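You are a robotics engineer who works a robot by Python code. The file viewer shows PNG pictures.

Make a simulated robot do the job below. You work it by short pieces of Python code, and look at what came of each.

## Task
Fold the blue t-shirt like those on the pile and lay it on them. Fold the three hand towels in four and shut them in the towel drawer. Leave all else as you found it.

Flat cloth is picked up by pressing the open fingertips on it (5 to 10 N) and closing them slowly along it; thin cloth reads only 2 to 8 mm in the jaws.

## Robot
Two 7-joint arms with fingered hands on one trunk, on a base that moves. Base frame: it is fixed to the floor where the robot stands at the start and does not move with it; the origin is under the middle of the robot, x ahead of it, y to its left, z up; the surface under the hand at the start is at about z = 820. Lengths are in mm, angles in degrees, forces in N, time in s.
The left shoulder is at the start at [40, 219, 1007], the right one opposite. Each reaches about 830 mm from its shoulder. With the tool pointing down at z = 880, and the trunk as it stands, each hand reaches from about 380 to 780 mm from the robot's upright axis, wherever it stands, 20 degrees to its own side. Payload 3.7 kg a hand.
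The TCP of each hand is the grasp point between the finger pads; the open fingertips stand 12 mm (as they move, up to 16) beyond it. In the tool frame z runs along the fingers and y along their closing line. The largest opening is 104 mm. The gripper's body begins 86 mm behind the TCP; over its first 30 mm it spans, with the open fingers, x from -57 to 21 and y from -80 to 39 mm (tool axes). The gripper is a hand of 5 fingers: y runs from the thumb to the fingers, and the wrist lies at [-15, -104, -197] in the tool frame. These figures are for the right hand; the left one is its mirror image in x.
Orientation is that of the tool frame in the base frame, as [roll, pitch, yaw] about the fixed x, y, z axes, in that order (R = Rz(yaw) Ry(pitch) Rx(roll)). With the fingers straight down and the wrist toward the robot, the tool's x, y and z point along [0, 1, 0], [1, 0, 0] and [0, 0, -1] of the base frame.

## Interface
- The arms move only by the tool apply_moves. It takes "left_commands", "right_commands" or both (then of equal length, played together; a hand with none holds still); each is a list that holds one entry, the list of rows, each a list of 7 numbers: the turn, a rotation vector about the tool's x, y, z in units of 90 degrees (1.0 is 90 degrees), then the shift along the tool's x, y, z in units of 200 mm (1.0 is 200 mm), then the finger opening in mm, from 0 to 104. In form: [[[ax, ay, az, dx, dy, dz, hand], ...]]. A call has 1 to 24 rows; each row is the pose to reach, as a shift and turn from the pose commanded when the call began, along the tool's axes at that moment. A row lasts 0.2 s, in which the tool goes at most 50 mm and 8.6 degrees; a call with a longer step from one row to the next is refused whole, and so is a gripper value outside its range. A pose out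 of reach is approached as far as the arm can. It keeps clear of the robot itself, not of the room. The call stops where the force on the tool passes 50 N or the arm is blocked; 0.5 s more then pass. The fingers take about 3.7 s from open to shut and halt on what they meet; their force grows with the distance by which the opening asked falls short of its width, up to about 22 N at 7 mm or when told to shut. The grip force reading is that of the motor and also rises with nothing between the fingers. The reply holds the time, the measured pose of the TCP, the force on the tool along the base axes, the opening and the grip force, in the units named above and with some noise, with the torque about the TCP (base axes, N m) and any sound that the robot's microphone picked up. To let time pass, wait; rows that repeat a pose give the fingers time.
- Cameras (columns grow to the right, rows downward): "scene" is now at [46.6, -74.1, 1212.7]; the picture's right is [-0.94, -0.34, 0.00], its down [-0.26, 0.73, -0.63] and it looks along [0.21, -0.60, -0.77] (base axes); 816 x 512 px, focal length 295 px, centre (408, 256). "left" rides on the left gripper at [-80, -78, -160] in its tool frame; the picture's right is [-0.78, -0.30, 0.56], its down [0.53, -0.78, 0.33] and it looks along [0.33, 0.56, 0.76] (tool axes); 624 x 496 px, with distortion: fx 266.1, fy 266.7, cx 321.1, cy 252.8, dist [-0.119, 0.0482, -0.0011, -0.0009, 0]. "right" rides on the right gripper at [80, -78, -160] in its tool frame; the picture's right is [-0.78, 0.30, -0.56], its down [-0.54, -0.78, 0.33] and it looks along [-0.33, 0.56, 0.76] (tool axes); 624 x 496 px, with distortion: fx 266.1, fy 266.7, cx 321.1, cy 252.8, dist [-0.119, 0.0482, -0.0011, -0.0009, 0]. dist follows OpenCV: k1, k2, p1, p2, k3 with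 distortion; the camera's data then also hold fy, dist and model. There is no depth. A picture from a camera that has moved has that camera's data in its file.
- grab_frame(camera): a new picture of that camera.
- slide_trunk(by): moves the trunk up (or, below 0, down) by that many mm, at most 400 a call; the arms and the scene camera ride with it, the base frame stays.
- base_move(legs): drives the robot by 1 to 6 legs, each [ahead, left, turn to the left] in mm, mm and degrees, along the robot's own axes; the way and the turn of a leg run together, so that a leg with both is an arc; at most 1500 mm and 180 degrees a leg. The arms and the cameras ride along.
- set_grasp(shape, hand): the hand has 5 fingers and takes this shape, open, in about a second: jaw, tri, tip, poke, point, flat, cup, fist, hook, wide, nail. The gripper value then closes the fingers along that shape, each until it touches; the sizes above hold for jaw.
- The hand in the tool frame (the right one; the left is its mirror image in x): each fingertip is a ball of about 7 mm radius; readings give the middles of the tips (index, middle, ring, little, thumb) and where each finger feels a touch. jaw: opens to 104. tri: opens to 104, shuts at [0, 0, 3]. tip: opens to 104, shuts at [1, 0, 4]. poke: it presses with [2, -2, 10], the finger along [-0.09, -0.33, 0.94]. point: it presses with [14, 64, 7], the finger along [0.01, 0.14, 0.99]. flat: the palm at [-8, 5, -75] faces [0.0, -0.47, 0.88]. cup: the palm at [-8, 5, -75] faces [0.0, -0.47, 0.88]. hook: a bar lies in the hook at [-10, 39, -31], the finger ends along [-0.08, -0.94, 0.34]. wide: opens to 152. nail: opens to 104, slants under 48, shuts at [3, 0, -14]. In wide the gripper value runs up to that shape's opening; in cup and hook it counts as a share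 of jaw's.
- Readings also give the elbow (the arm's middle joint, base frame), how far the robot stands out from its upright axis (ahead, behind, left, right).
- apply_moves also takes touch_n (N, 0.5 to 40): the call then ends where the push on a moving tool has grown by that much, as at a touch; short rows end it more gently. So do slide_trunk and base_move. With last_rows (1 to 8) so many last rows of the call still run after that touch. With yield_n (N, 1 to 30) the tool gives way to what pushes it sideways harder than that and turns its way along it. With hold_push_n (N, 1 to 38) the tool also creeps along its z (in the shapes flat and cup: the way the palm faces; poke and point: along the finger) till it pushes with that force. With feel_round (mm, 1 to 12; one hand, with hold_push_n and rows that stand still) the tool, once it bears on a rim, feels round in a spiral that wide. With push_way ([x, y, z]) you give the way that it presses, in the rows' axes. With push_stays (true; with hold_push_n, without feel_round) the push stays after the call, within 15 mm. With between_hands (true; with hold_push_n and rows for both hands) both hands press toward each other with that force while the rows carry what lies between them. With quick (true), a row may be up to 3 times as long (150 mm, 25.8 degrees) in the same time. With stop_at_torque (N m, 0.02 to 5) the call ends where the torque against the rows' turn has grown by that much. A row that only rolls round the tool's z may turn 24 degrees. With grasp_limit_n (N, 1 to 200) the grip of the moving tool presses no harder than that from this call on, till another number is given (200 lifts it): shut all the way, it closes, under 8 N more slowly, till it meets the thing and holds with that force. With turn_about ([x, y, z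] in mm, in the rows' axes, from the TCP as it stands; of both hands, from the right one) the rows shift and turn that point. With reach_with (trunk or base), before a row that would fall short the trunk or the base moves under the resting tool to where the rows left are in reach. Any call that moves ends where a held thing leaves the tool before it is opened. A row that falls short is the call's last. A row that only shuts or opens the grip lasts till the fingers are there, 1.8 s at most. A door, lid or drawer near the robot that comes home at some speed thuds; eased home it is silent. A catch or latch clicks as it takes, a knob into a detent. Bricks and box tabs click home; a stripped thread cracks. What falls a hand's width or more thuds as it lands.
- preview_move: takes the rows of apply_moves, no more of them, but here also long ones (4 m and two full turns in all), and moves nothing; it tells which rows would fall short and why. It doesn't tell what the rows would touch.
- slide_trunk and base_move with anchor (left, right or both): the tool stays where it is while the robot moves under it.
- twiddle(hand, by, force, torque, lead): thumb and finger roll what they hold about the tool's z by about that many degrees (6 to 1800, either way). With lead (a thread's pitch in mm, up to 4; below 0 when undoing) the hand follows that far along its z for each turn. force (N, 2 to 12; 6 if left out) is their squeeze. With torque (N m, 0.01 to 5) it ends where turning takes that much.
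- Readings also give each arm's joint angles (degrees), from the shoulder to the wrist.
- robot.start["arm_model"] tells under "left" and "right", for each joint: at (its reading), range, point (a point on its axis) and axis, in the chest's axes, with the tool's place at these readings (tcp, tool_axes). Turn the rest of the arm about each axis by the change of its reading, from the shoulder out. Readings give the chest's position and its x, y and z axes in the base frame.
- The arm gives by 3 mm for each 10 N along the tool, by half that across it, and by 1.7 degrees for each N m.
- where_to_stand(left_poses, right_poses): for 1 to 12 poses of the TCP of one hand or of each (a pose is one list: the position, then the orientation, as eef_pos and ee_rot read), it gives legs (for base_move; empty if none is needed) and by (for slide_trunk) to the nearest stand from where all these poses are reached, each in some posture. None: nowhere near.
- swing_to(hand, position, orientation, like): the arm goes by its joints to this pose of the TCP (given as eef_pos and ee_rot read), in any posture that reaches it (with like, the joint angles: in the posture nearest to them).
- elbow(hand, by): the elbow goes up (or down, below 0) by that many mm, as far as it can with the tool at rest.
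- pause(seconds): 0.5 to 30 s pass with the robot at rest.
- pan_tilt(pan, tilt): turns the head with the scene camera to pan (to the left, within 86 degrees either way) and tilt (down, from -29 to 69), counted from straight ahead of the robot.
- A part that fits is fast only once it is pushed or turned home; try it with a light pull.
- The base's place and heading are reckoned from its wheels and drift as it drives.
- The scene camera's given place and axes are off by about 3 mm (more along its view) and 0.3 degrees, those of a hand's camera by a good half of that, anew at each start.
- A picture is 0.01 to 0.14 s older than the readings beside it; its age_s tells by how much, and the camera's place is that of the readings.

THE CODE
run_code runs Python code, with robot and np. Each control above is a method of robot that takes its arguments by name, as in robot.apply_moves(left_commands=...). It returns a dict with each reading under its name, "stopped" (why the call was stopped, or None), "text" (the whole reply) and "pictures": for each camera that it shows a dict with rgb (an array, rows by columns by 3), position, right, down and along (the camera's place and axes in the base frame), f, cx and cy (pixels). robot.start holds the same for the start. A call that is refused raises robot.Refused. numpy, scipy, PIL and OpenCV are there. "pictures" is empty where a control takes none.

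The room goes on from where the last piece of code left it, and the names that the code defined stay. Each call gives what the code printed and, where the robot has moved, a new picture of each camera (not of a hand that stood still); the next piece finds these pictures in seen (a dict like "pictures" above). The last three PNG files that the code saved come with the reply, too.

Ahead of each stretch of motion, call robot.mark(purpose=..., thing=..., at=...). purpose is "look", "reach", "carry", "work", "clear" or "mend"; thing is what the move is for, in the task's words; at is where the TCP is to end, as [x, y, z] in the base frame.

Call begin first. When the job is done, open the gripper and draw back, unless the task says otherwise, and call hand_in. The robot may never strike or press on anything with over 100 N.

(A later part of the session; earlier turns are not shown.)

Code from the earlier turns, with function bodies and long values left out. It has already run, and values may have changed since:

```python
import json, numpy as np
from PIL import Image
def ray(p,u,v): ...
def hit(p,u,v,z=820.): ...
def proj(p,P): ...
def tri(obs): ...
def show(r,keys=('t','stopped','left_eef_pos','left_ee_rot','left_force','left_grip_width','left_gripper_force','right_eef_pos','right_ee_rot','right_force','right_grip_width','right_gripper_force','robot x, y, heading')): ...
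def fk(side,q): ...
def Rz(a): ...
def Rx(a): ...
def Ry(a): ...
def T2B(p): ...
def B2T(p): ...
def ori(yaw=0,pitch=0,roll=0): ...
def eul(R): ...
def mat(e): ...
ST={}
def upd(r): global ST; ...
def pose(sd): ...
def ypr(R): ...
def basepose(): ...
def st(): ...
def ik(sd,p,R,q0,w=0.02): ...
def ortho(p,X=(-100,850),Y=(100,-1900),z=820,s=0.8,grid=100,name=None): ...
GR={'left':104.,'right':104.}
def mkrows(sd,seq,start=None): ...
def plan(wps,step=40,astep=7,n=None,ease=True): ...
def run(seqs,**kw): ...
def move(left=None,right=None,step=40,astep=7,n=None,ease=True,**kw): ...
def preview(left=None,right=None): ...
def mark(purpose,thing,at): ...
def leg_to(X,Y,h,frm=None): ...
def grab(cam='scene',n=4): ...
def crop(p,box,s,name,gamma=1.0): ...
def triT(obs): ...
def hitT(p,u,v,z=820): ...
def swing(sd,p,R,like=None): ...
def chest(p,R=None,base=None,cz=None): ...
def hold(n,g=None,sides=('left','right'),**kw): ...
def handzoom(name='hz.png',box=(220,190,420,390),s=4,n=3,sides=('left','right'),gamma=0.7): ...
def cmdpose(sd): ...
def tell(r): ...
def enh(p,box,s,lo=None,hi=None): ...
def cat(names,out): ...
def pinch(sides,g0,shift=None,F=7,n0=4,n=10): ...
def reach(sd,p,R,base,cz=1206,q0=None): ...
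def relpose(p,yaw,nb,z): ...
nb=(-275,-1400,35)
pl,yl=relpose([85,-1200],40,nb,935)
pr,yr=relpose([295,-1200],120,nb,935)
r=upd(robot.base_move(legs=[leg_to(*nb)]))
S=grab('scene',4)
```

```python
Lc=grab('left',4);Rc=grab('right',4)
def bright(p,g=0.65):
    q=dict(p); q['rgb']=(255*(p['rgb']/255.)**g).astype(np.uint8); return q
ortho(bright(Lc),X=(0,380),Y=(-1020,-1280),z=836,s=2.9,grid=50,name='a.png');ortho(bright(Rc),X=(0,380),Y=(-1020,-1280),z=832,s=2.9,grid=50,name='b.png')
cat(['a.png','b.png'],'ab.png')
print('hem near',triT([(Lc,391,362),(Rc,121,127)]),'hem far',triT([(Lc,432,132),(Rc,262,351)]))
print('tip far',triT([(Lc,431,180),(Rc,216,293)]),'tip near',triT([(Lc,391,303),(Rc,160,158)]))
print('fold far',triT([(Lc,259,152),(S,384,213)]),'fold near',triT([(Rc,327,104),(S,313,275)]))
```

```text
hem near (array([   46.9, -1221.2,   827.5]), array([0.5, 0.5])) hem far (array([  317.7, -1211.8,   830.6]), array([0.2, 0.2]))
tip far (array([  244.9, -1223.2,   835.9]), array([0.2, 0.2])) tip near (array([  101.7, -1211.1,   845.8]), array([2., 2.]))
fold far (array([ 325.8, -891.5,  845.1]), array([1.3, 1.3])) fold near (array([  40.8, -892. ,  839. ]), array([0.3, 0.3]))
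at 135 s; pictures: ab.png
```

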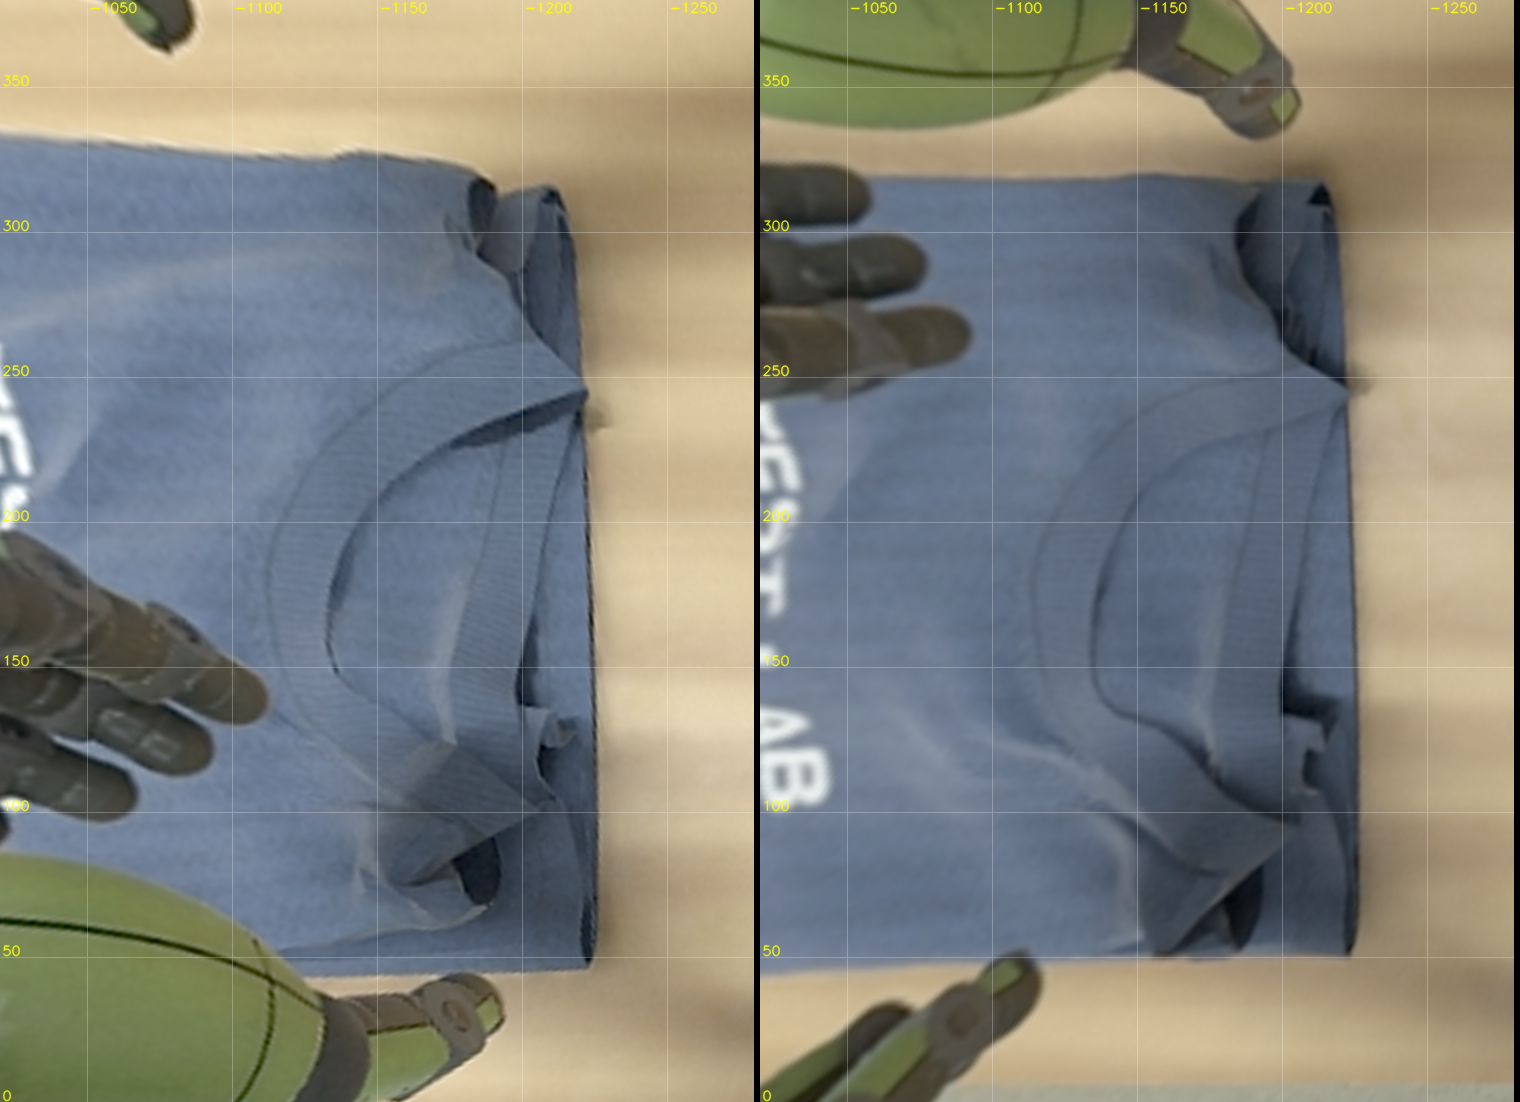

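```python
def pinch(sides,g0,shift=None,F=7,n0=4,n=10,g1=0,tail=2):
    """press, then close slowly; shift[sd]: TCP travel (table frame xy) during the closing"""
    if n0:
        r=hold(n0,sides=sides,hold_push_n=F)
        for k in range(4):
            if all(ST[sd+'_force'][2]>F*0.6 for sd in sides): break
            r=hold(2,sides=sides,hold_push_n=F)
        print('pressed',[(sd,pose(sd)[0],ST[sd+'_force']) for sd in sides])
    args={}
    for sd in sides:
        gg=g0[sd] if isinstance(g0,dict) else g0
        ge=g1[sd] if isinstance(g1,dict) else g1
        s=np.zeros(3) if shift is None else pose(sd)[1].T@np.array([*shift[sd],0.])
        fr=list(np.arange(1,n+1)/n)+[1]*tail
        args[sd+'_commands']=[[[0,0,0,*[float(x) for x in s*f/200],float(max(0,gg+(ge-gg)*f))] for f in fr]]; GR[sd]=float(ge)
    r=upd(robot.apply_moves(**args,hold_push_n=F)); tell(r); return r
Lw=[([91,-1168,885],ori(54),66),([93,-1161,848],ori(58),66)];Rw=[([288,-1163,882],ori(111),66),([287,-1156,843],ori(108),66)]
sq=plan({'left':Lw,'right':Rw},step=25)
r=robot.preview_move(left_commands=[mkrows('left',sq['left'])],right_commands=[mkrows('right',sq['right'])]); print(r['text'][:300])
if r['text'].startswith('every row'):
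    r=run(sq)
    r=pinch(('left','right'),66,shift={'left':(15,0),'right':(-9,0)},n=15,n0=5,F=8); st()
    print(ST['left_fingertips'],ST['right_fingertips'])
    handzoom(box=(200,130,520,450),s=2.5)
```

```text
every row is in reach
left fingertips at the last pose, as now bent (base frame): [[-40.0, -1310.0, 844.0], [-49.0, -1296.0, 844.0], [-58.0, -1282.0, 848.0], [-65.0, -1268.0, 861.0], [-114.0, -1352.0, 845.0]]
right fingertips at the last pose, as now bent (base frame): [[99.0, -1362.0, 839.0], [116.
pressed [('left', array([   92.6, -1160. ,   841.2]), [0.2, -1.1, 7.4]), ('right', array([  286.2, -1155.1,   836.1]), [-0.7, 0.2, 7.0])]
t 143.0 stop None base [ -279.1 -1403.4    35.4] chest z 1206.9
  left [  107.2 -1159.3   840.2] [58.3  0.7 -0.1] F [-2.   1.1  8.6] w 15.2 gf 22.1 jaw q [49, 6, -76, 94, 12, -105, 94] elb [ -182.7 -1050.5  1002.9]
  right [  277.9 -1153.3   835.4] [107.8   0.5  -0.2] F [1.4 2.  8.1] w 13.6 gf 22.5 jaw q [54, 17, -42, 52, 74, -70, -59] elb [  139.  -1479.5  1039.1]
[[-5.8, 13.1, 3.2], [11.3, 14.2, 1.7], [27.9, 12.1, -0.2], [42.0, 11.9, -12.4], [-1.7, -4.7, 0.2]] [[5.4, 13.8, 3.0], [-10.8, 14.0, 3.5], [-28.6, 10.9, 0.2], [-42.7, 12.3, -12.0], [2.5, -4.6, -0.3]]
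at 143 s; pictures: scene, right, left, hz.png
```

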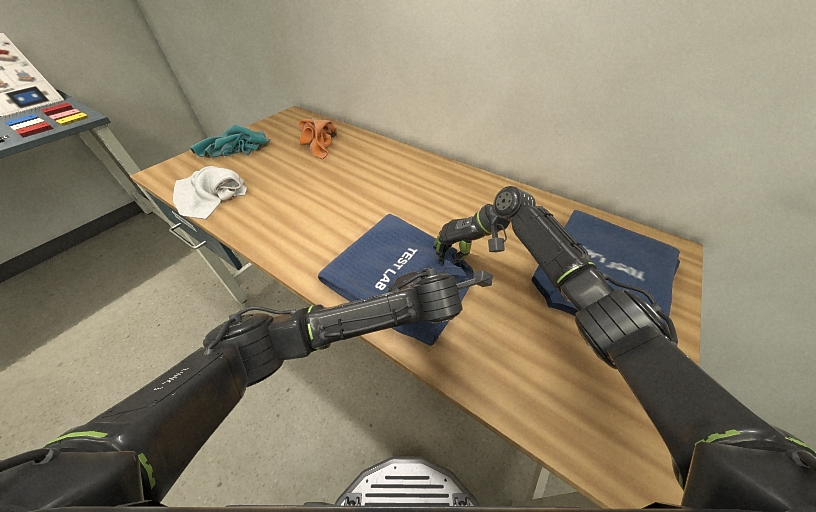

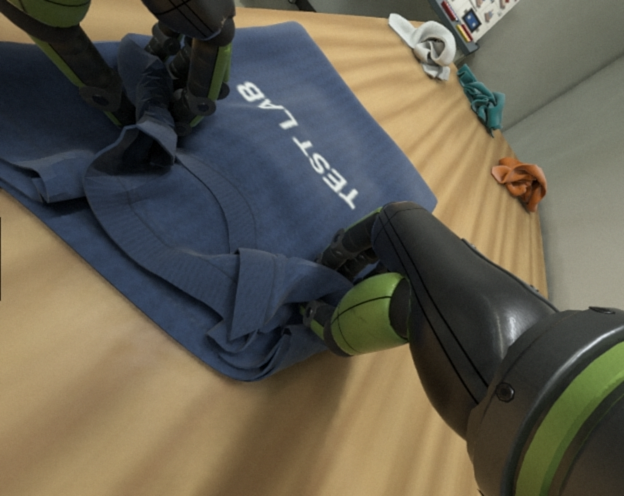

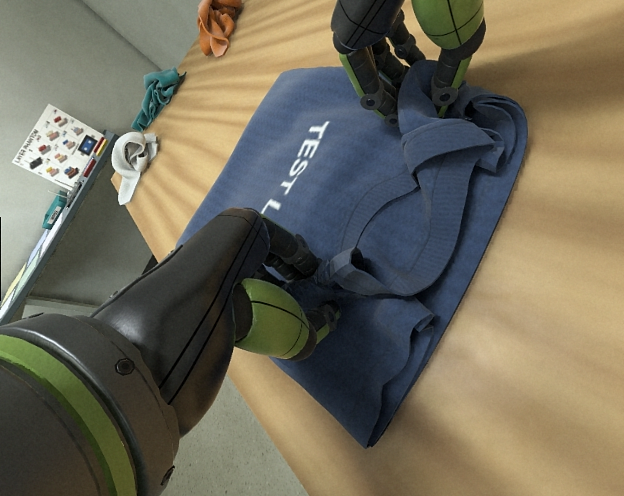

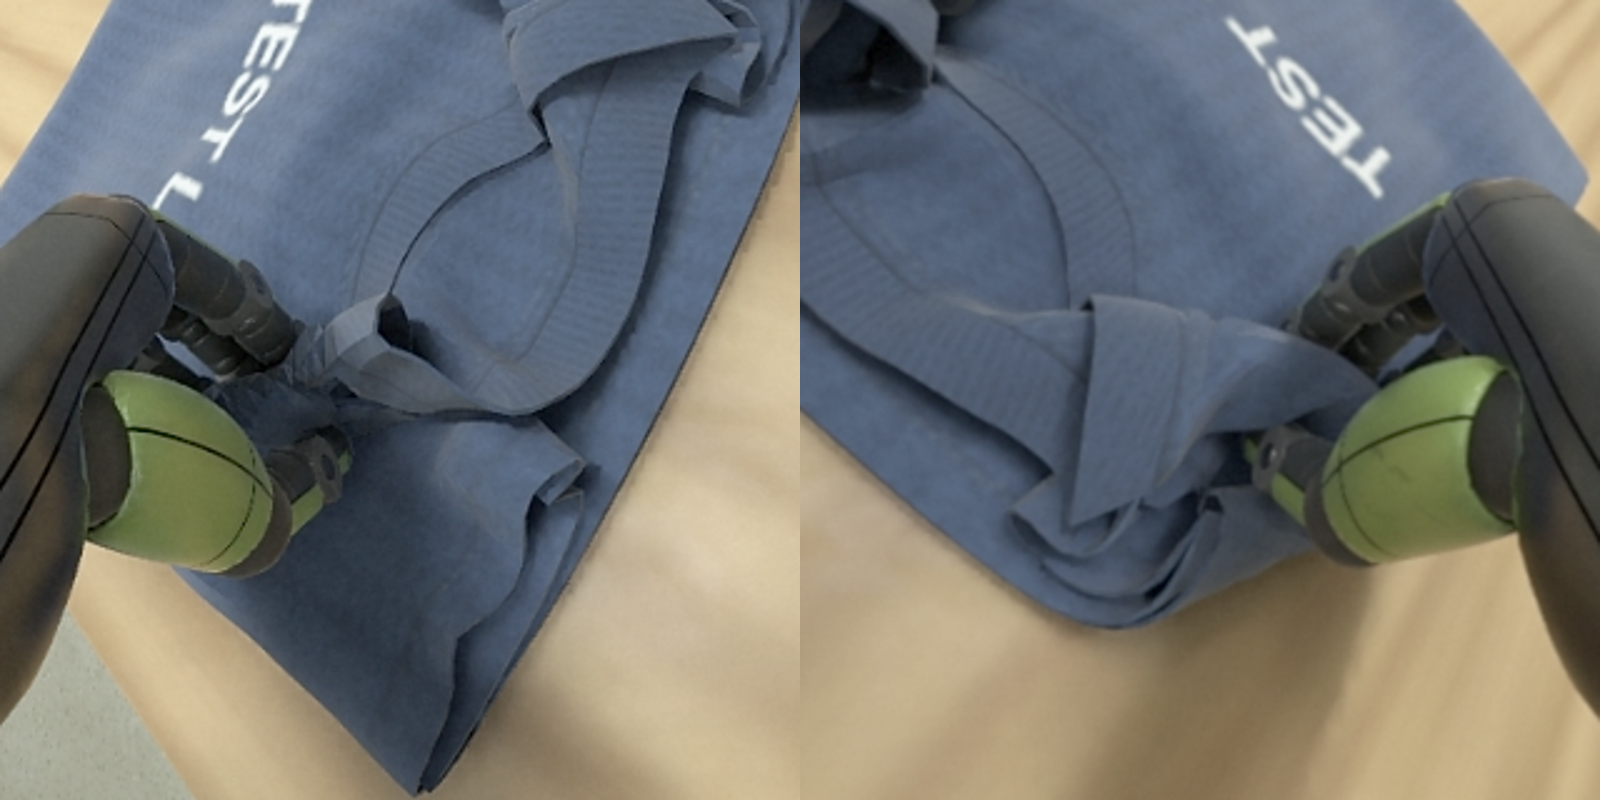

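```python
mark('carry','blue t-shirt',[380,-1400,880])
r=move(left=[([107,-1152,885],ori(58),0)],right=[([278,-1146,880],ori(108),0)],n=4); st()
handzoom(box=(200,130,520,496),s=2.5)
```

```text
t 144.4 stop None base [ -279.1 -1403.4    35.4] chest z 1206.5
  left [  107.2 -1152.2   884.1] [57.6 -0.5  0.1] F [-0.1  0.  -0.5] w 11.2 gf 21.8 jaw q [52, 7, -72, 99, 15, -110, 91] elb [ -175.9 -1041.8  1018. ]
  right [  277.7 -1147.6   876.3] [108.2  -0.6   0. ] F [ 0.   0.1 -0.2] w 11.5 gf 21.5 jaw q [57, 18, -42, 56, 73, -75, -54] elb [  146.6 -1477.1  1054.2]
at 145 s; pictures: scene, right, left, hz.png
```

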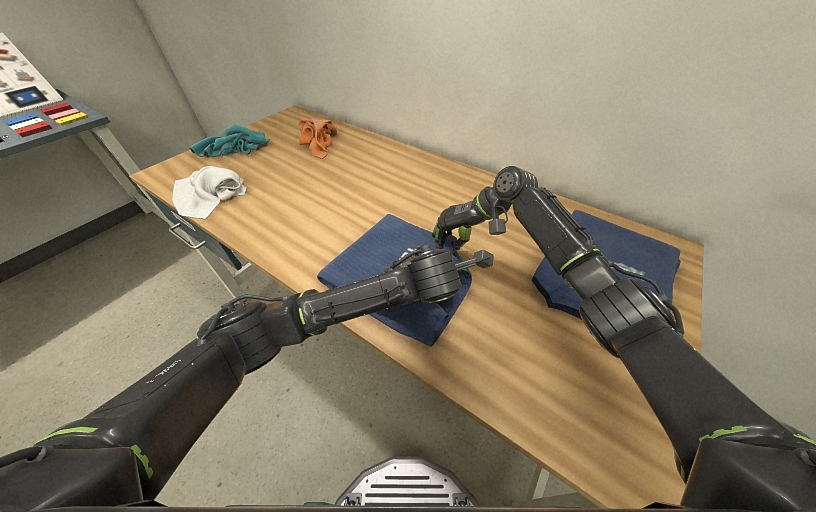

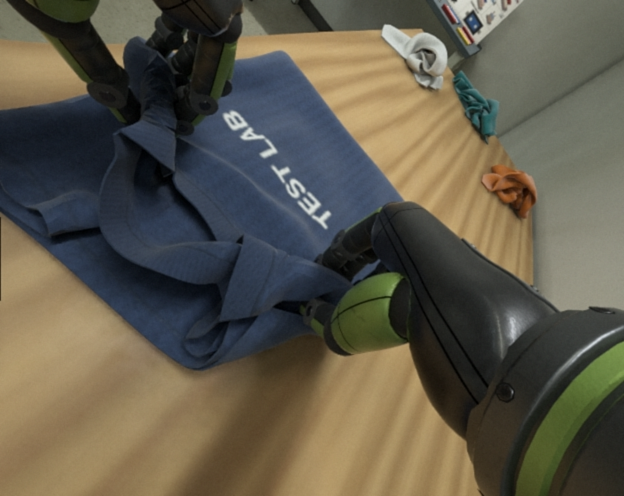

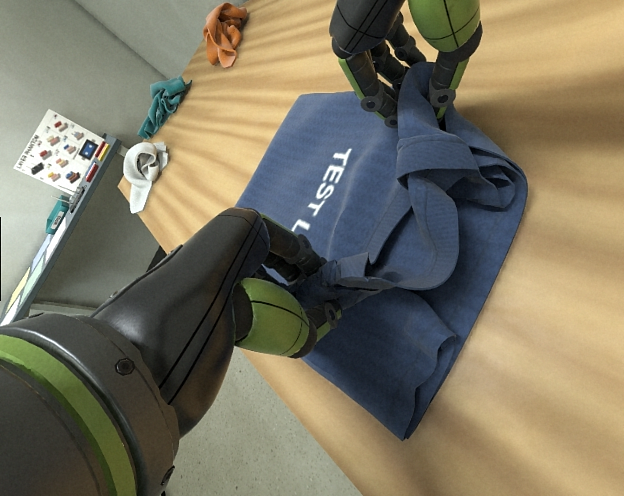

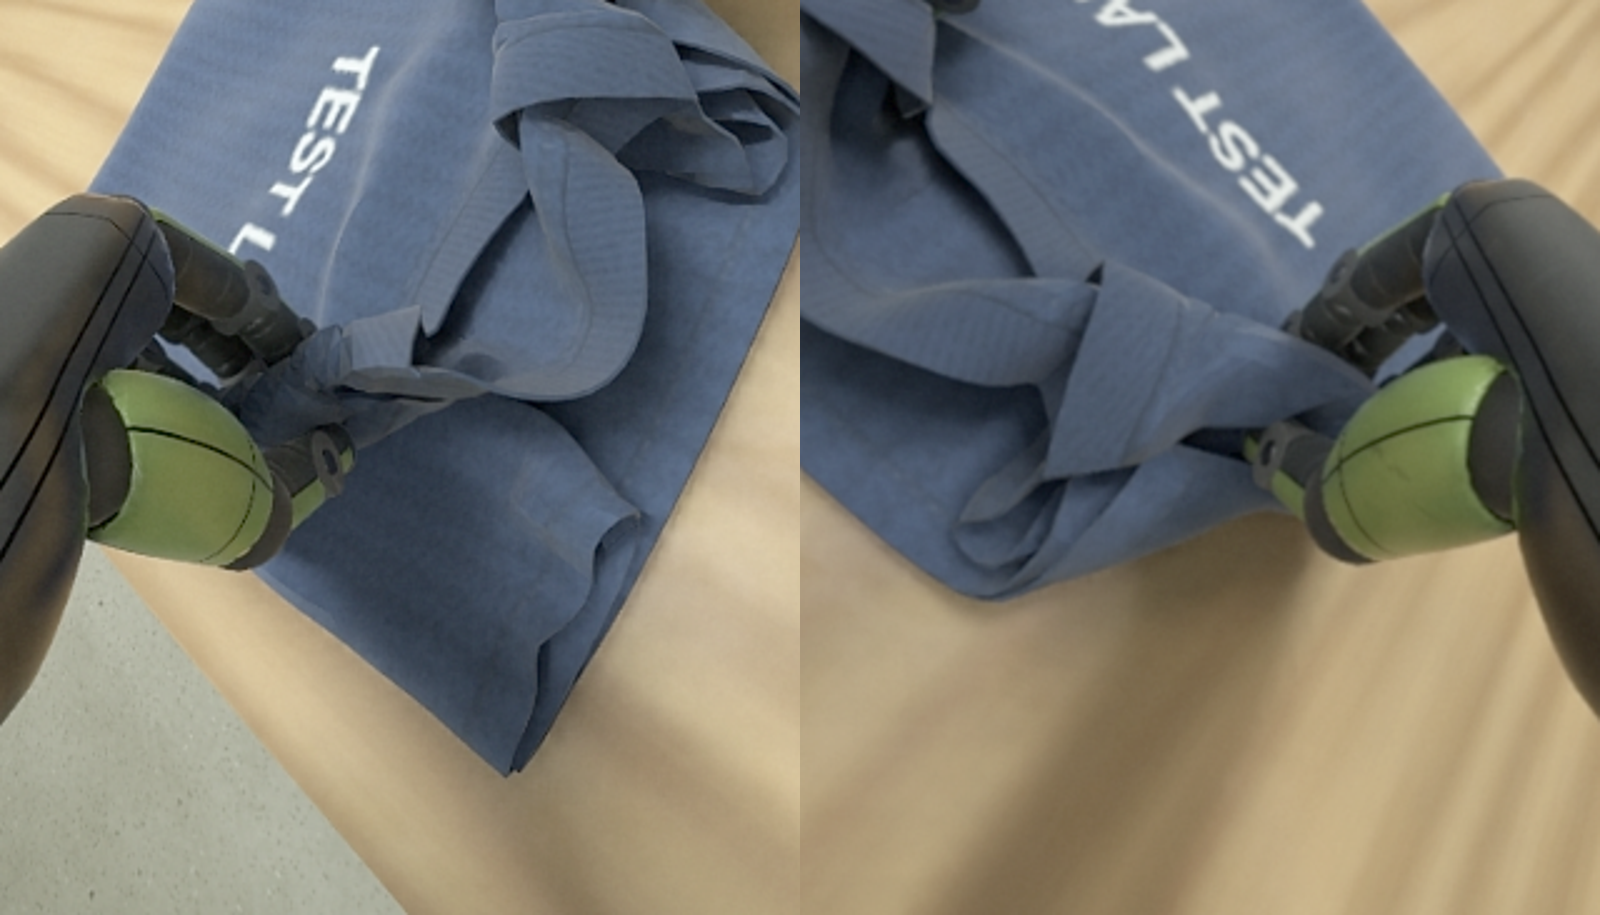

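```python
mark('mend','blue t-shirt',[90,-1190,841])
r=move(left=[([107,-1160,845],ori(58),0)],right=[([278,-1154,840],ori(108),0)],n=4)
d=lambda a,s:(s*np.cos(np.radians(a)),s*np.sin(np.radians(a)))
GR['left']=GR['right']=0
r=hold(3,hold_push_n=4); print([(pose(sd)[0],ST[sd+'_force']) for sd in ('left','right')])
r=pinch(('left','right'),{'left':10,'right':10},g1={'left':74,'right':68},shift={'left':d(58,-31),'right':d(108,-28)},n=14,n0=0,F=4,tail=1); st()
print(ST['left_fingertips'],ST['right_fingertips'])
handzoom(box=(200,130,520,496),s=2.5)
```

```text
[(array([  106.9, -1160.7,   844.3]), [-0.1, 1.0, 2.4]), (array([  278.2, -1154. ,   839. ]), [-0.3, 0.1, 2.4])]
t 150.8 stop None base [ -279.  -1403.2    35.5] chest z 1206.7
  left [   91.1 -1186.9   842.1] [58.2  0.3  0. ] F [-0.2 -0.6  4.7] w 76.9 gf 8.1 jaw q [47, 5, -77, 98, 10, -109, 96] elb [ -182.9 -1062.4   995. ]
  right [  286.3 -1179.9   837. ] [107.8   0.3   0.2] F [-0.5  1.4  3.7] w 64.2 gf 7.6 jaw q [52, 21, -40, 55, 74, -72, -60] elb [  141.9 -1500.4  1035. ]
[[-5.8, 46.2, 5.4], [11.8, 47.2, 4.2], [26.8, 44.2, -0.5], [43.0, 43.2, -13.2], [0.4, -44.6, 2.6]] [[6.5, 40.9, 4.5], [-10.9, 42.3, 3.6], [-27.9, 38.6, 0.3], [-42.7, 36.1, -10.9], [0.8, -34.9, 2.8]]
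at 152 s; pictures: scene, right, left, hz.png
```

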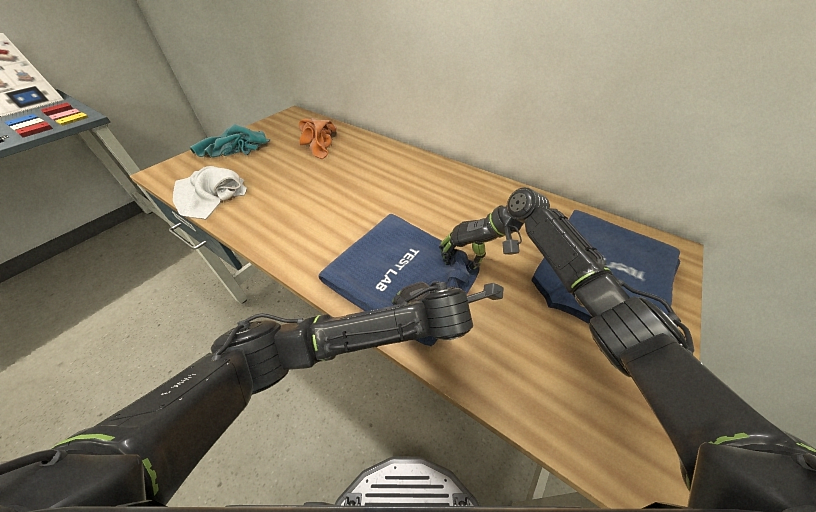

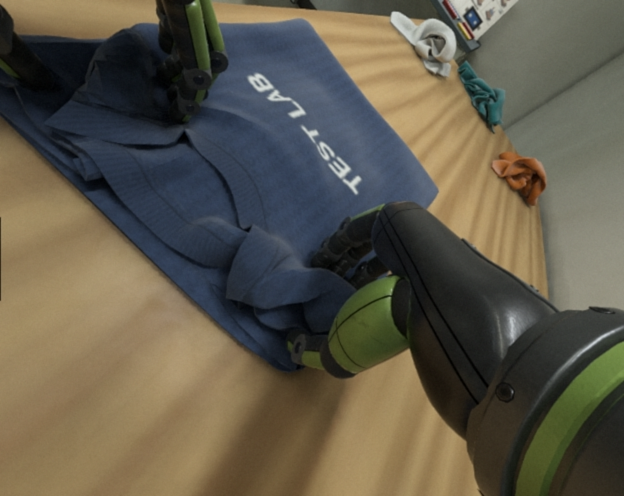

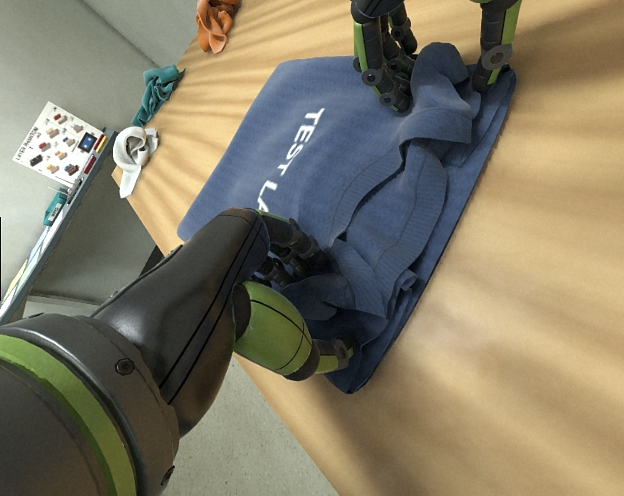

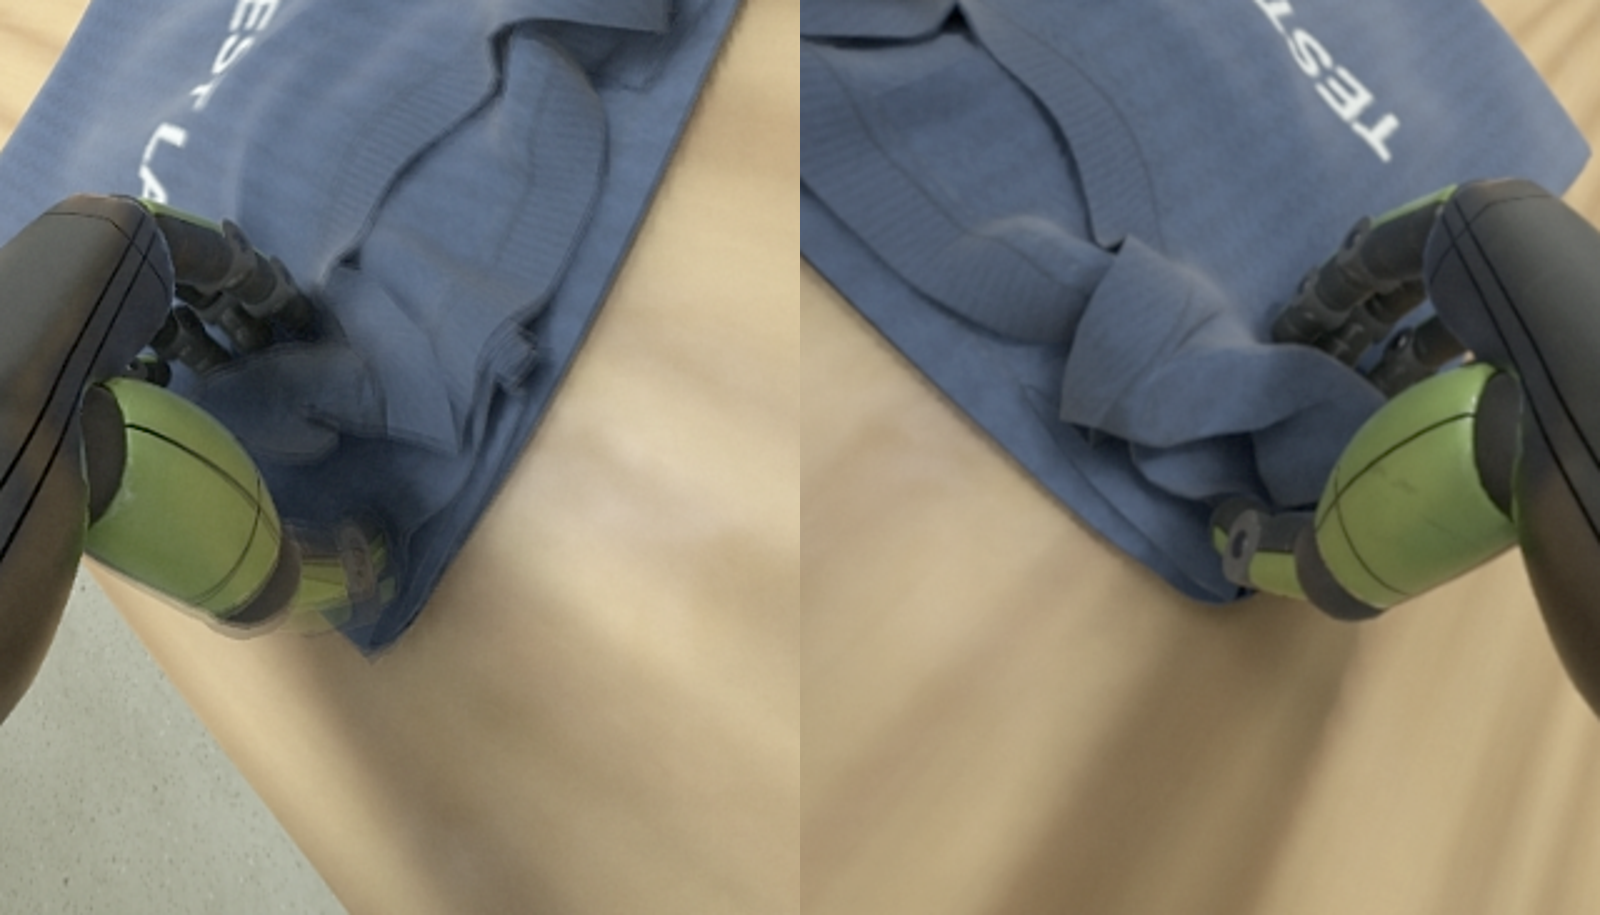

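```python
import time
Lc=grab('left',5);Rc=grab('right',5)
Image.fromarray(np.hstack([enh(Lc,(340,20,540,220),4),enh(Rc,(0,0,230,200),4)])).save('a.png')
Image.fromarray(np.hstack([enh(bright(Lc),(240,220,440,410),4.2),enh(bright(Rc),(190,200,380,390),4.2)])).save('b.png')
```

```text
at 152 s; pictures: a.png, b.png
```

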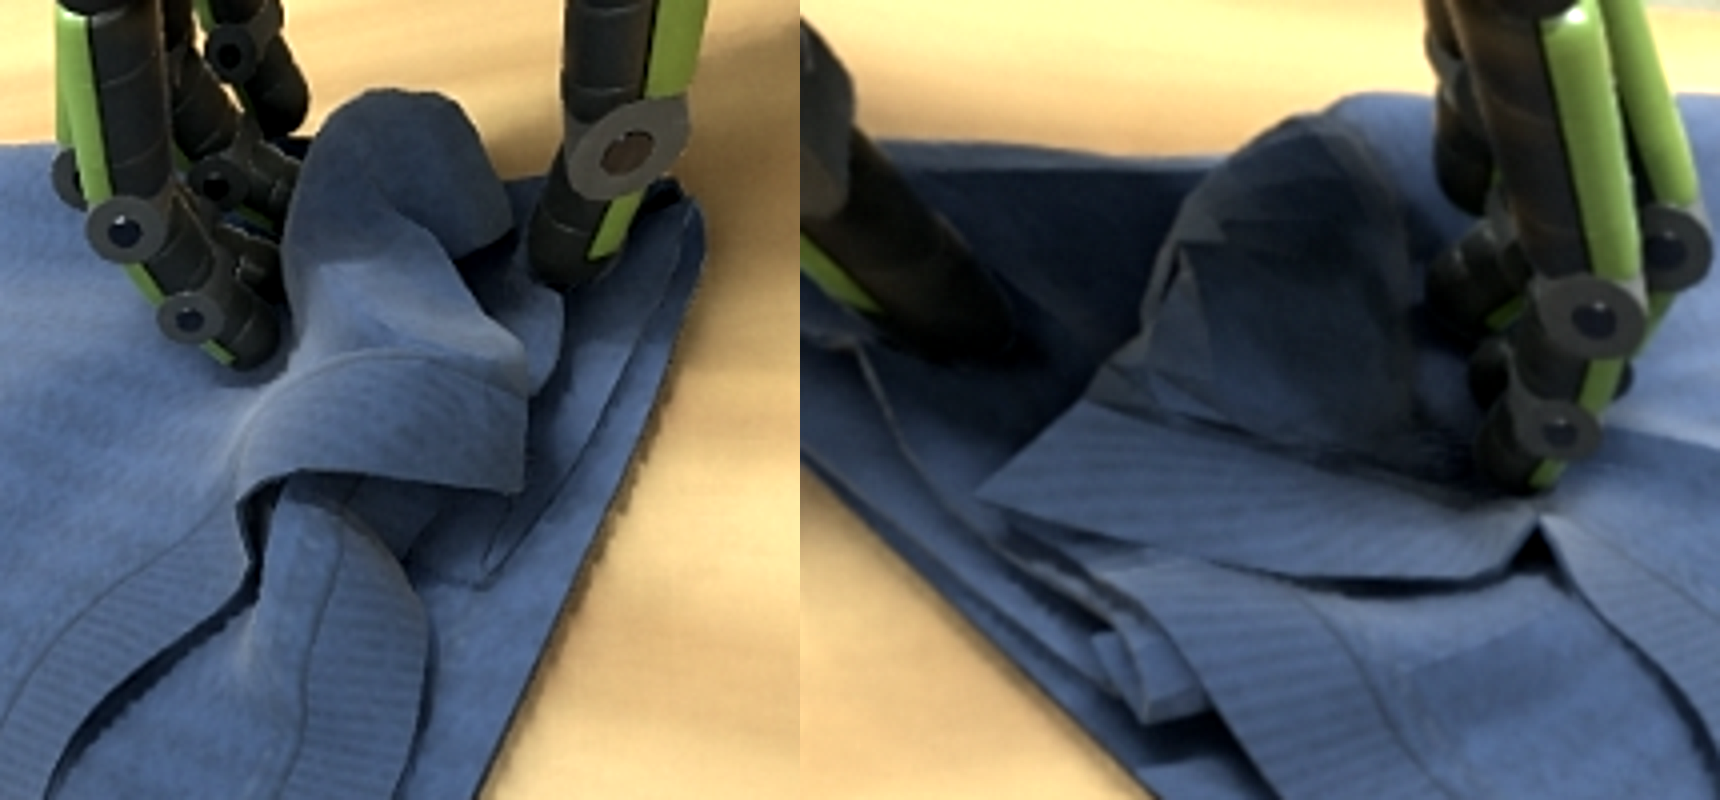

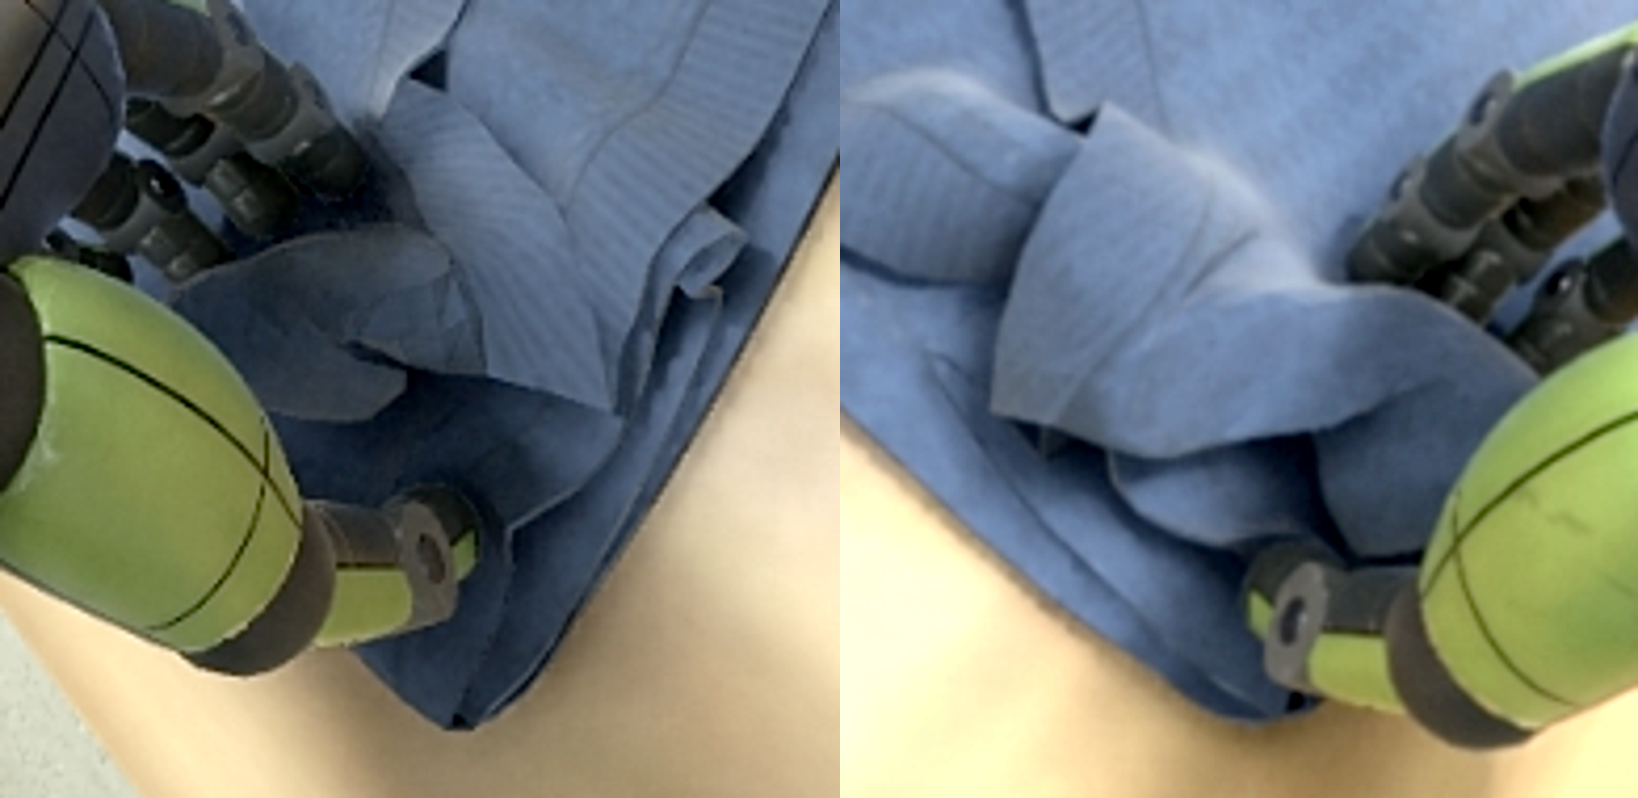

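```python
mark('mend','blue t-shirt',[45,-1240,857])
t0=time.time()
r=move(left=[([89,-1183,860],ori(56,-8),70),([70,-1208,858],ori(52,-10),66),([42,-1243,854],ori(50,-10),66)],right=[([288,-1178,855],ori(108,-8),66),([300,-1210,852],ori(108,-10),66),([314,-1252,848],ori(108,-10),66)],step=12); st()
print(time.time()-t0)
Lc=grab('left',4);Rc=grab('right',4)
ortho(bright(Lc),X=(0,380),Y=(-1040,-1300),z=836,s=2.9,grid=50,name='a.png');ortho(bright(Rc),X=(0,380),Y=(-1040,-1300),z=832,s=2.9,grid=50,name='b.png')
cat(['a.png','b.png'],'ab.png')
```

```text
t 154.4 stop None base [ -279.  -1403.2    35.5] chest z 1206.3
  left [   42.  -1242.8   855. ] [ 50.2 -10.2  -0.1] F [ 0.5  0.4 -0.2] w 65.1 gf 0.1 jaw q [57, 7, -87, 108, 32, -108, 107] elb [ -165.2 -1035.8  1033.9]
  right [  314.1 -1252.5   847.6] [108.3 -10.2   0. ] F [-0.8  1.1  1.4] w 65.1 gf 0.0 jaw q [53, 28, -43, 61, 71, -80, -57] elb [  156.4 -1536.7  1048. ]
62.95073890686035
at 156 s; pictures: scene, right, left, ab.png
```

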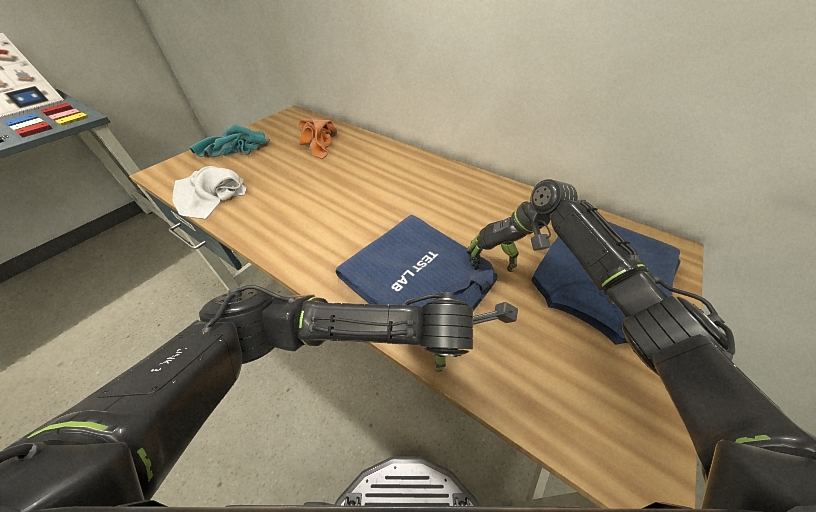

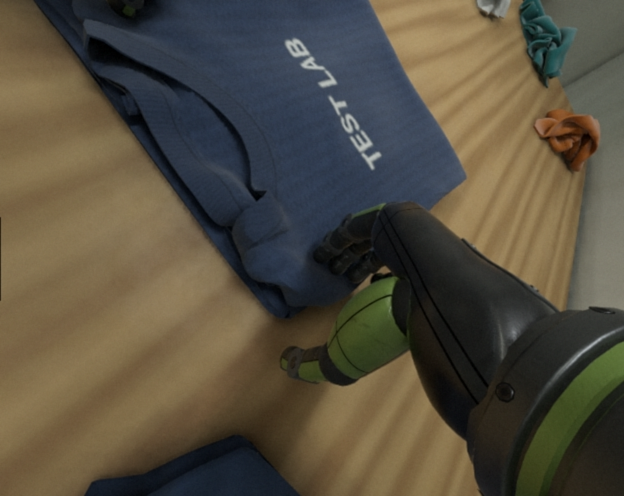

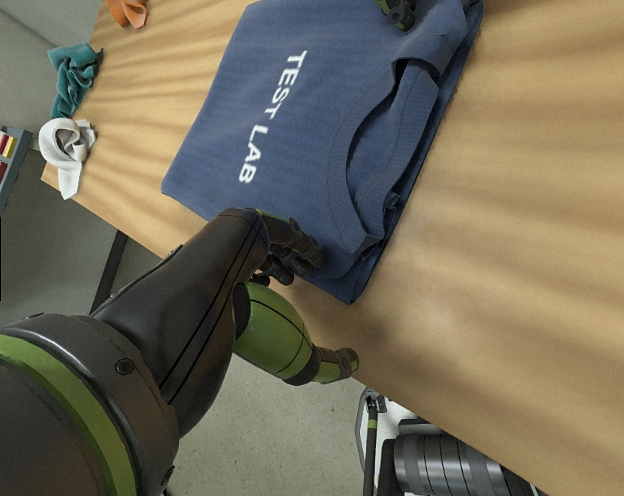

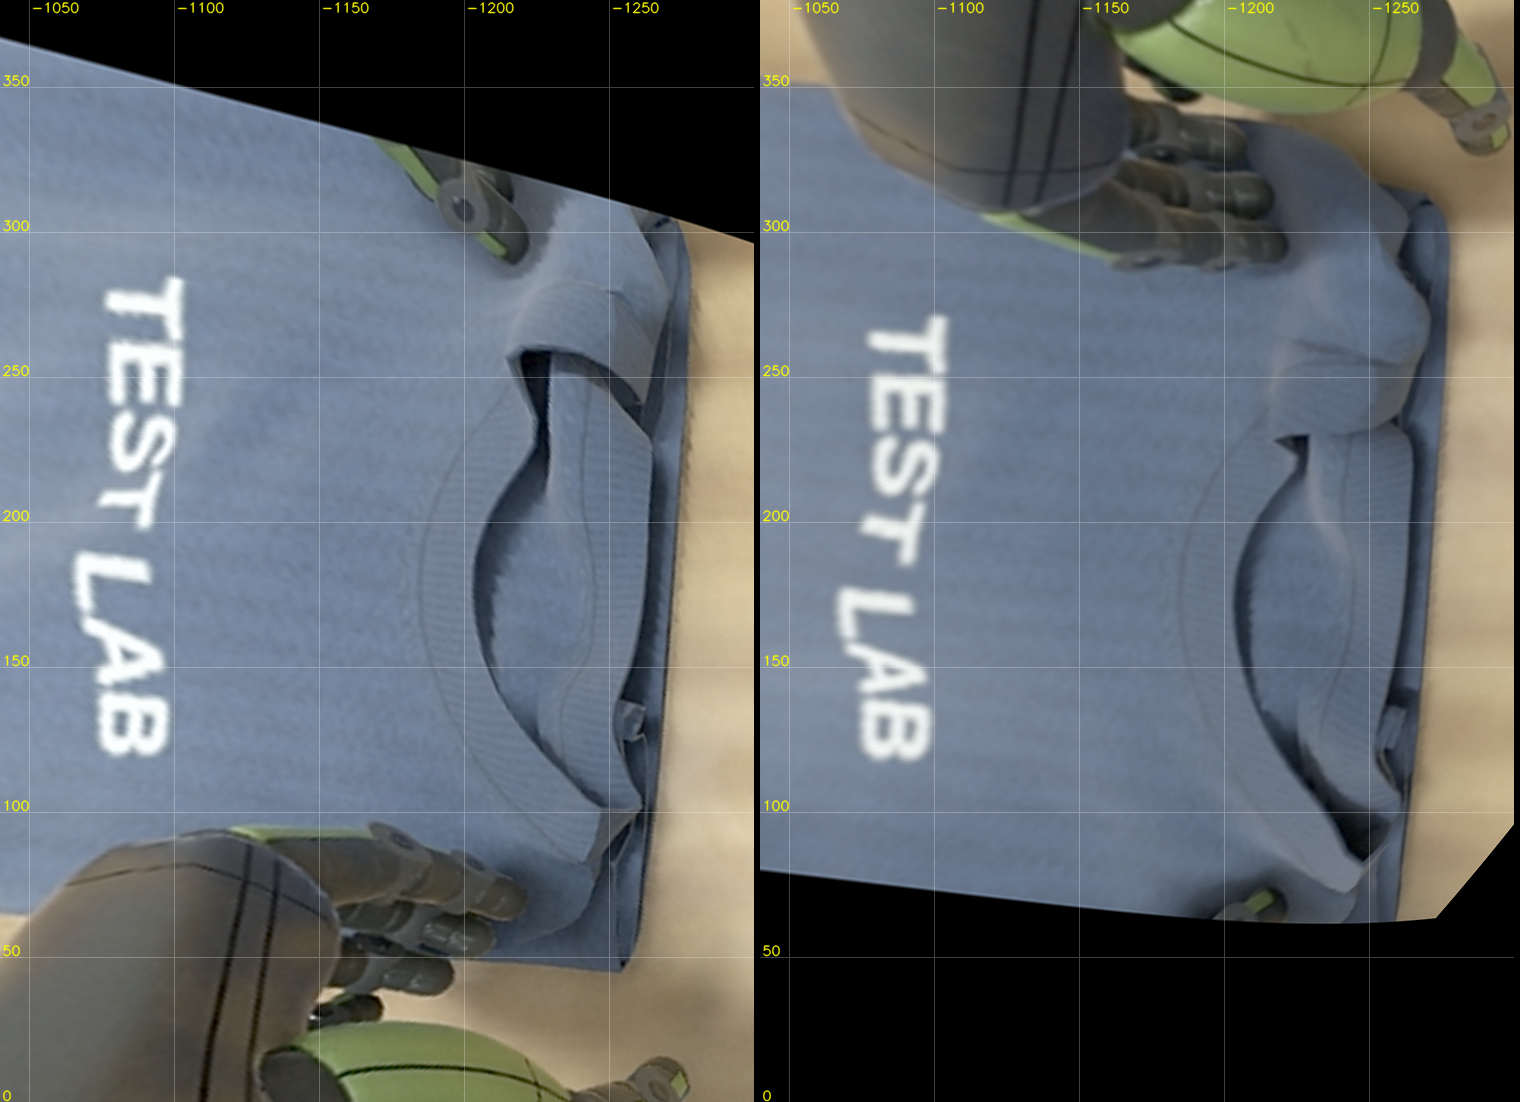

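```python
r=move(left=[([46,-1236,872],ori(48,-10),50),([66,-1186,870],ori(45,-10),36),([66,-1184,850],ori(45,-10),36)],right=[([314,-1250,852],ori(108,-10),60),([311,-1246,856],ori(106,-10),52),([308,-1243,856],ori(104,-10),44)],step=25)
r=hold(3,sides=('left',),hold_push_n=4,push_stays=True); st()
r=move(right=[([306,-1280,854],ori(100,-10),44),([304,-1320,850],ori(98,-10),44)],step=12); st()
Lc=grab('left',3);Rc=grab('right',3)
ortho(bright(Lc),X=(0,380),Y=(-1060,-1320),z=836,s=2.9,grid=50,name='a.png');ortho(bright(Rc),X=(0,380),Y=(-1060,-1320),z=832,s=2.9,grid=50,name='b.png')
cat(['a.png','b.png'],'ab.png')
```

```text
t 158.1 stop None base [ -279.1 -1403.4    35.4] chest z 1206.2
  left [   65.3 -1184.    847.5] [ 44.9 -10.1   0. ] F [ 0.2 -0.4  2.1] w 35.6 gf 0.1 jaw q [62, 14, -88, 105, 36, -96, 97] elb [-182.5 -995.4 1061. ]
  right [  308.  -1243.1   855.6] [104.  -10.1  -0. ] F [-0.1 -0.   0.2] w 43.1 gf 0.1 jaw q [53, 28, -43, 64, 70, -79, -50] elb [  155.3 -1536.9  1046.9]
t 160.0 stop None base [ -279.1 -1403.4    35.4] chest z 1206.1
  left [   65.5 -1184.2   846.2] [ 44.9 -10.   -0. ] F [-0.6  0.2  4.6] w 34.7 gf 0.0 jaw q [62, 14, -88, 105, 35, -96, 97] elb [-182.9 -995.5 1060.1]
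  right [  304.1 -1320.1   850.2] [98.2 -9.9 -0.2] F [-0.   0.1  0.2] w 42.8 gf 0.0 jaw q [43, 40, -38, 79, 72, -78, -44] elb [  144.  -1615.8  1036. ]
at 160 s; pictures: scene, right, left, ab.png
```

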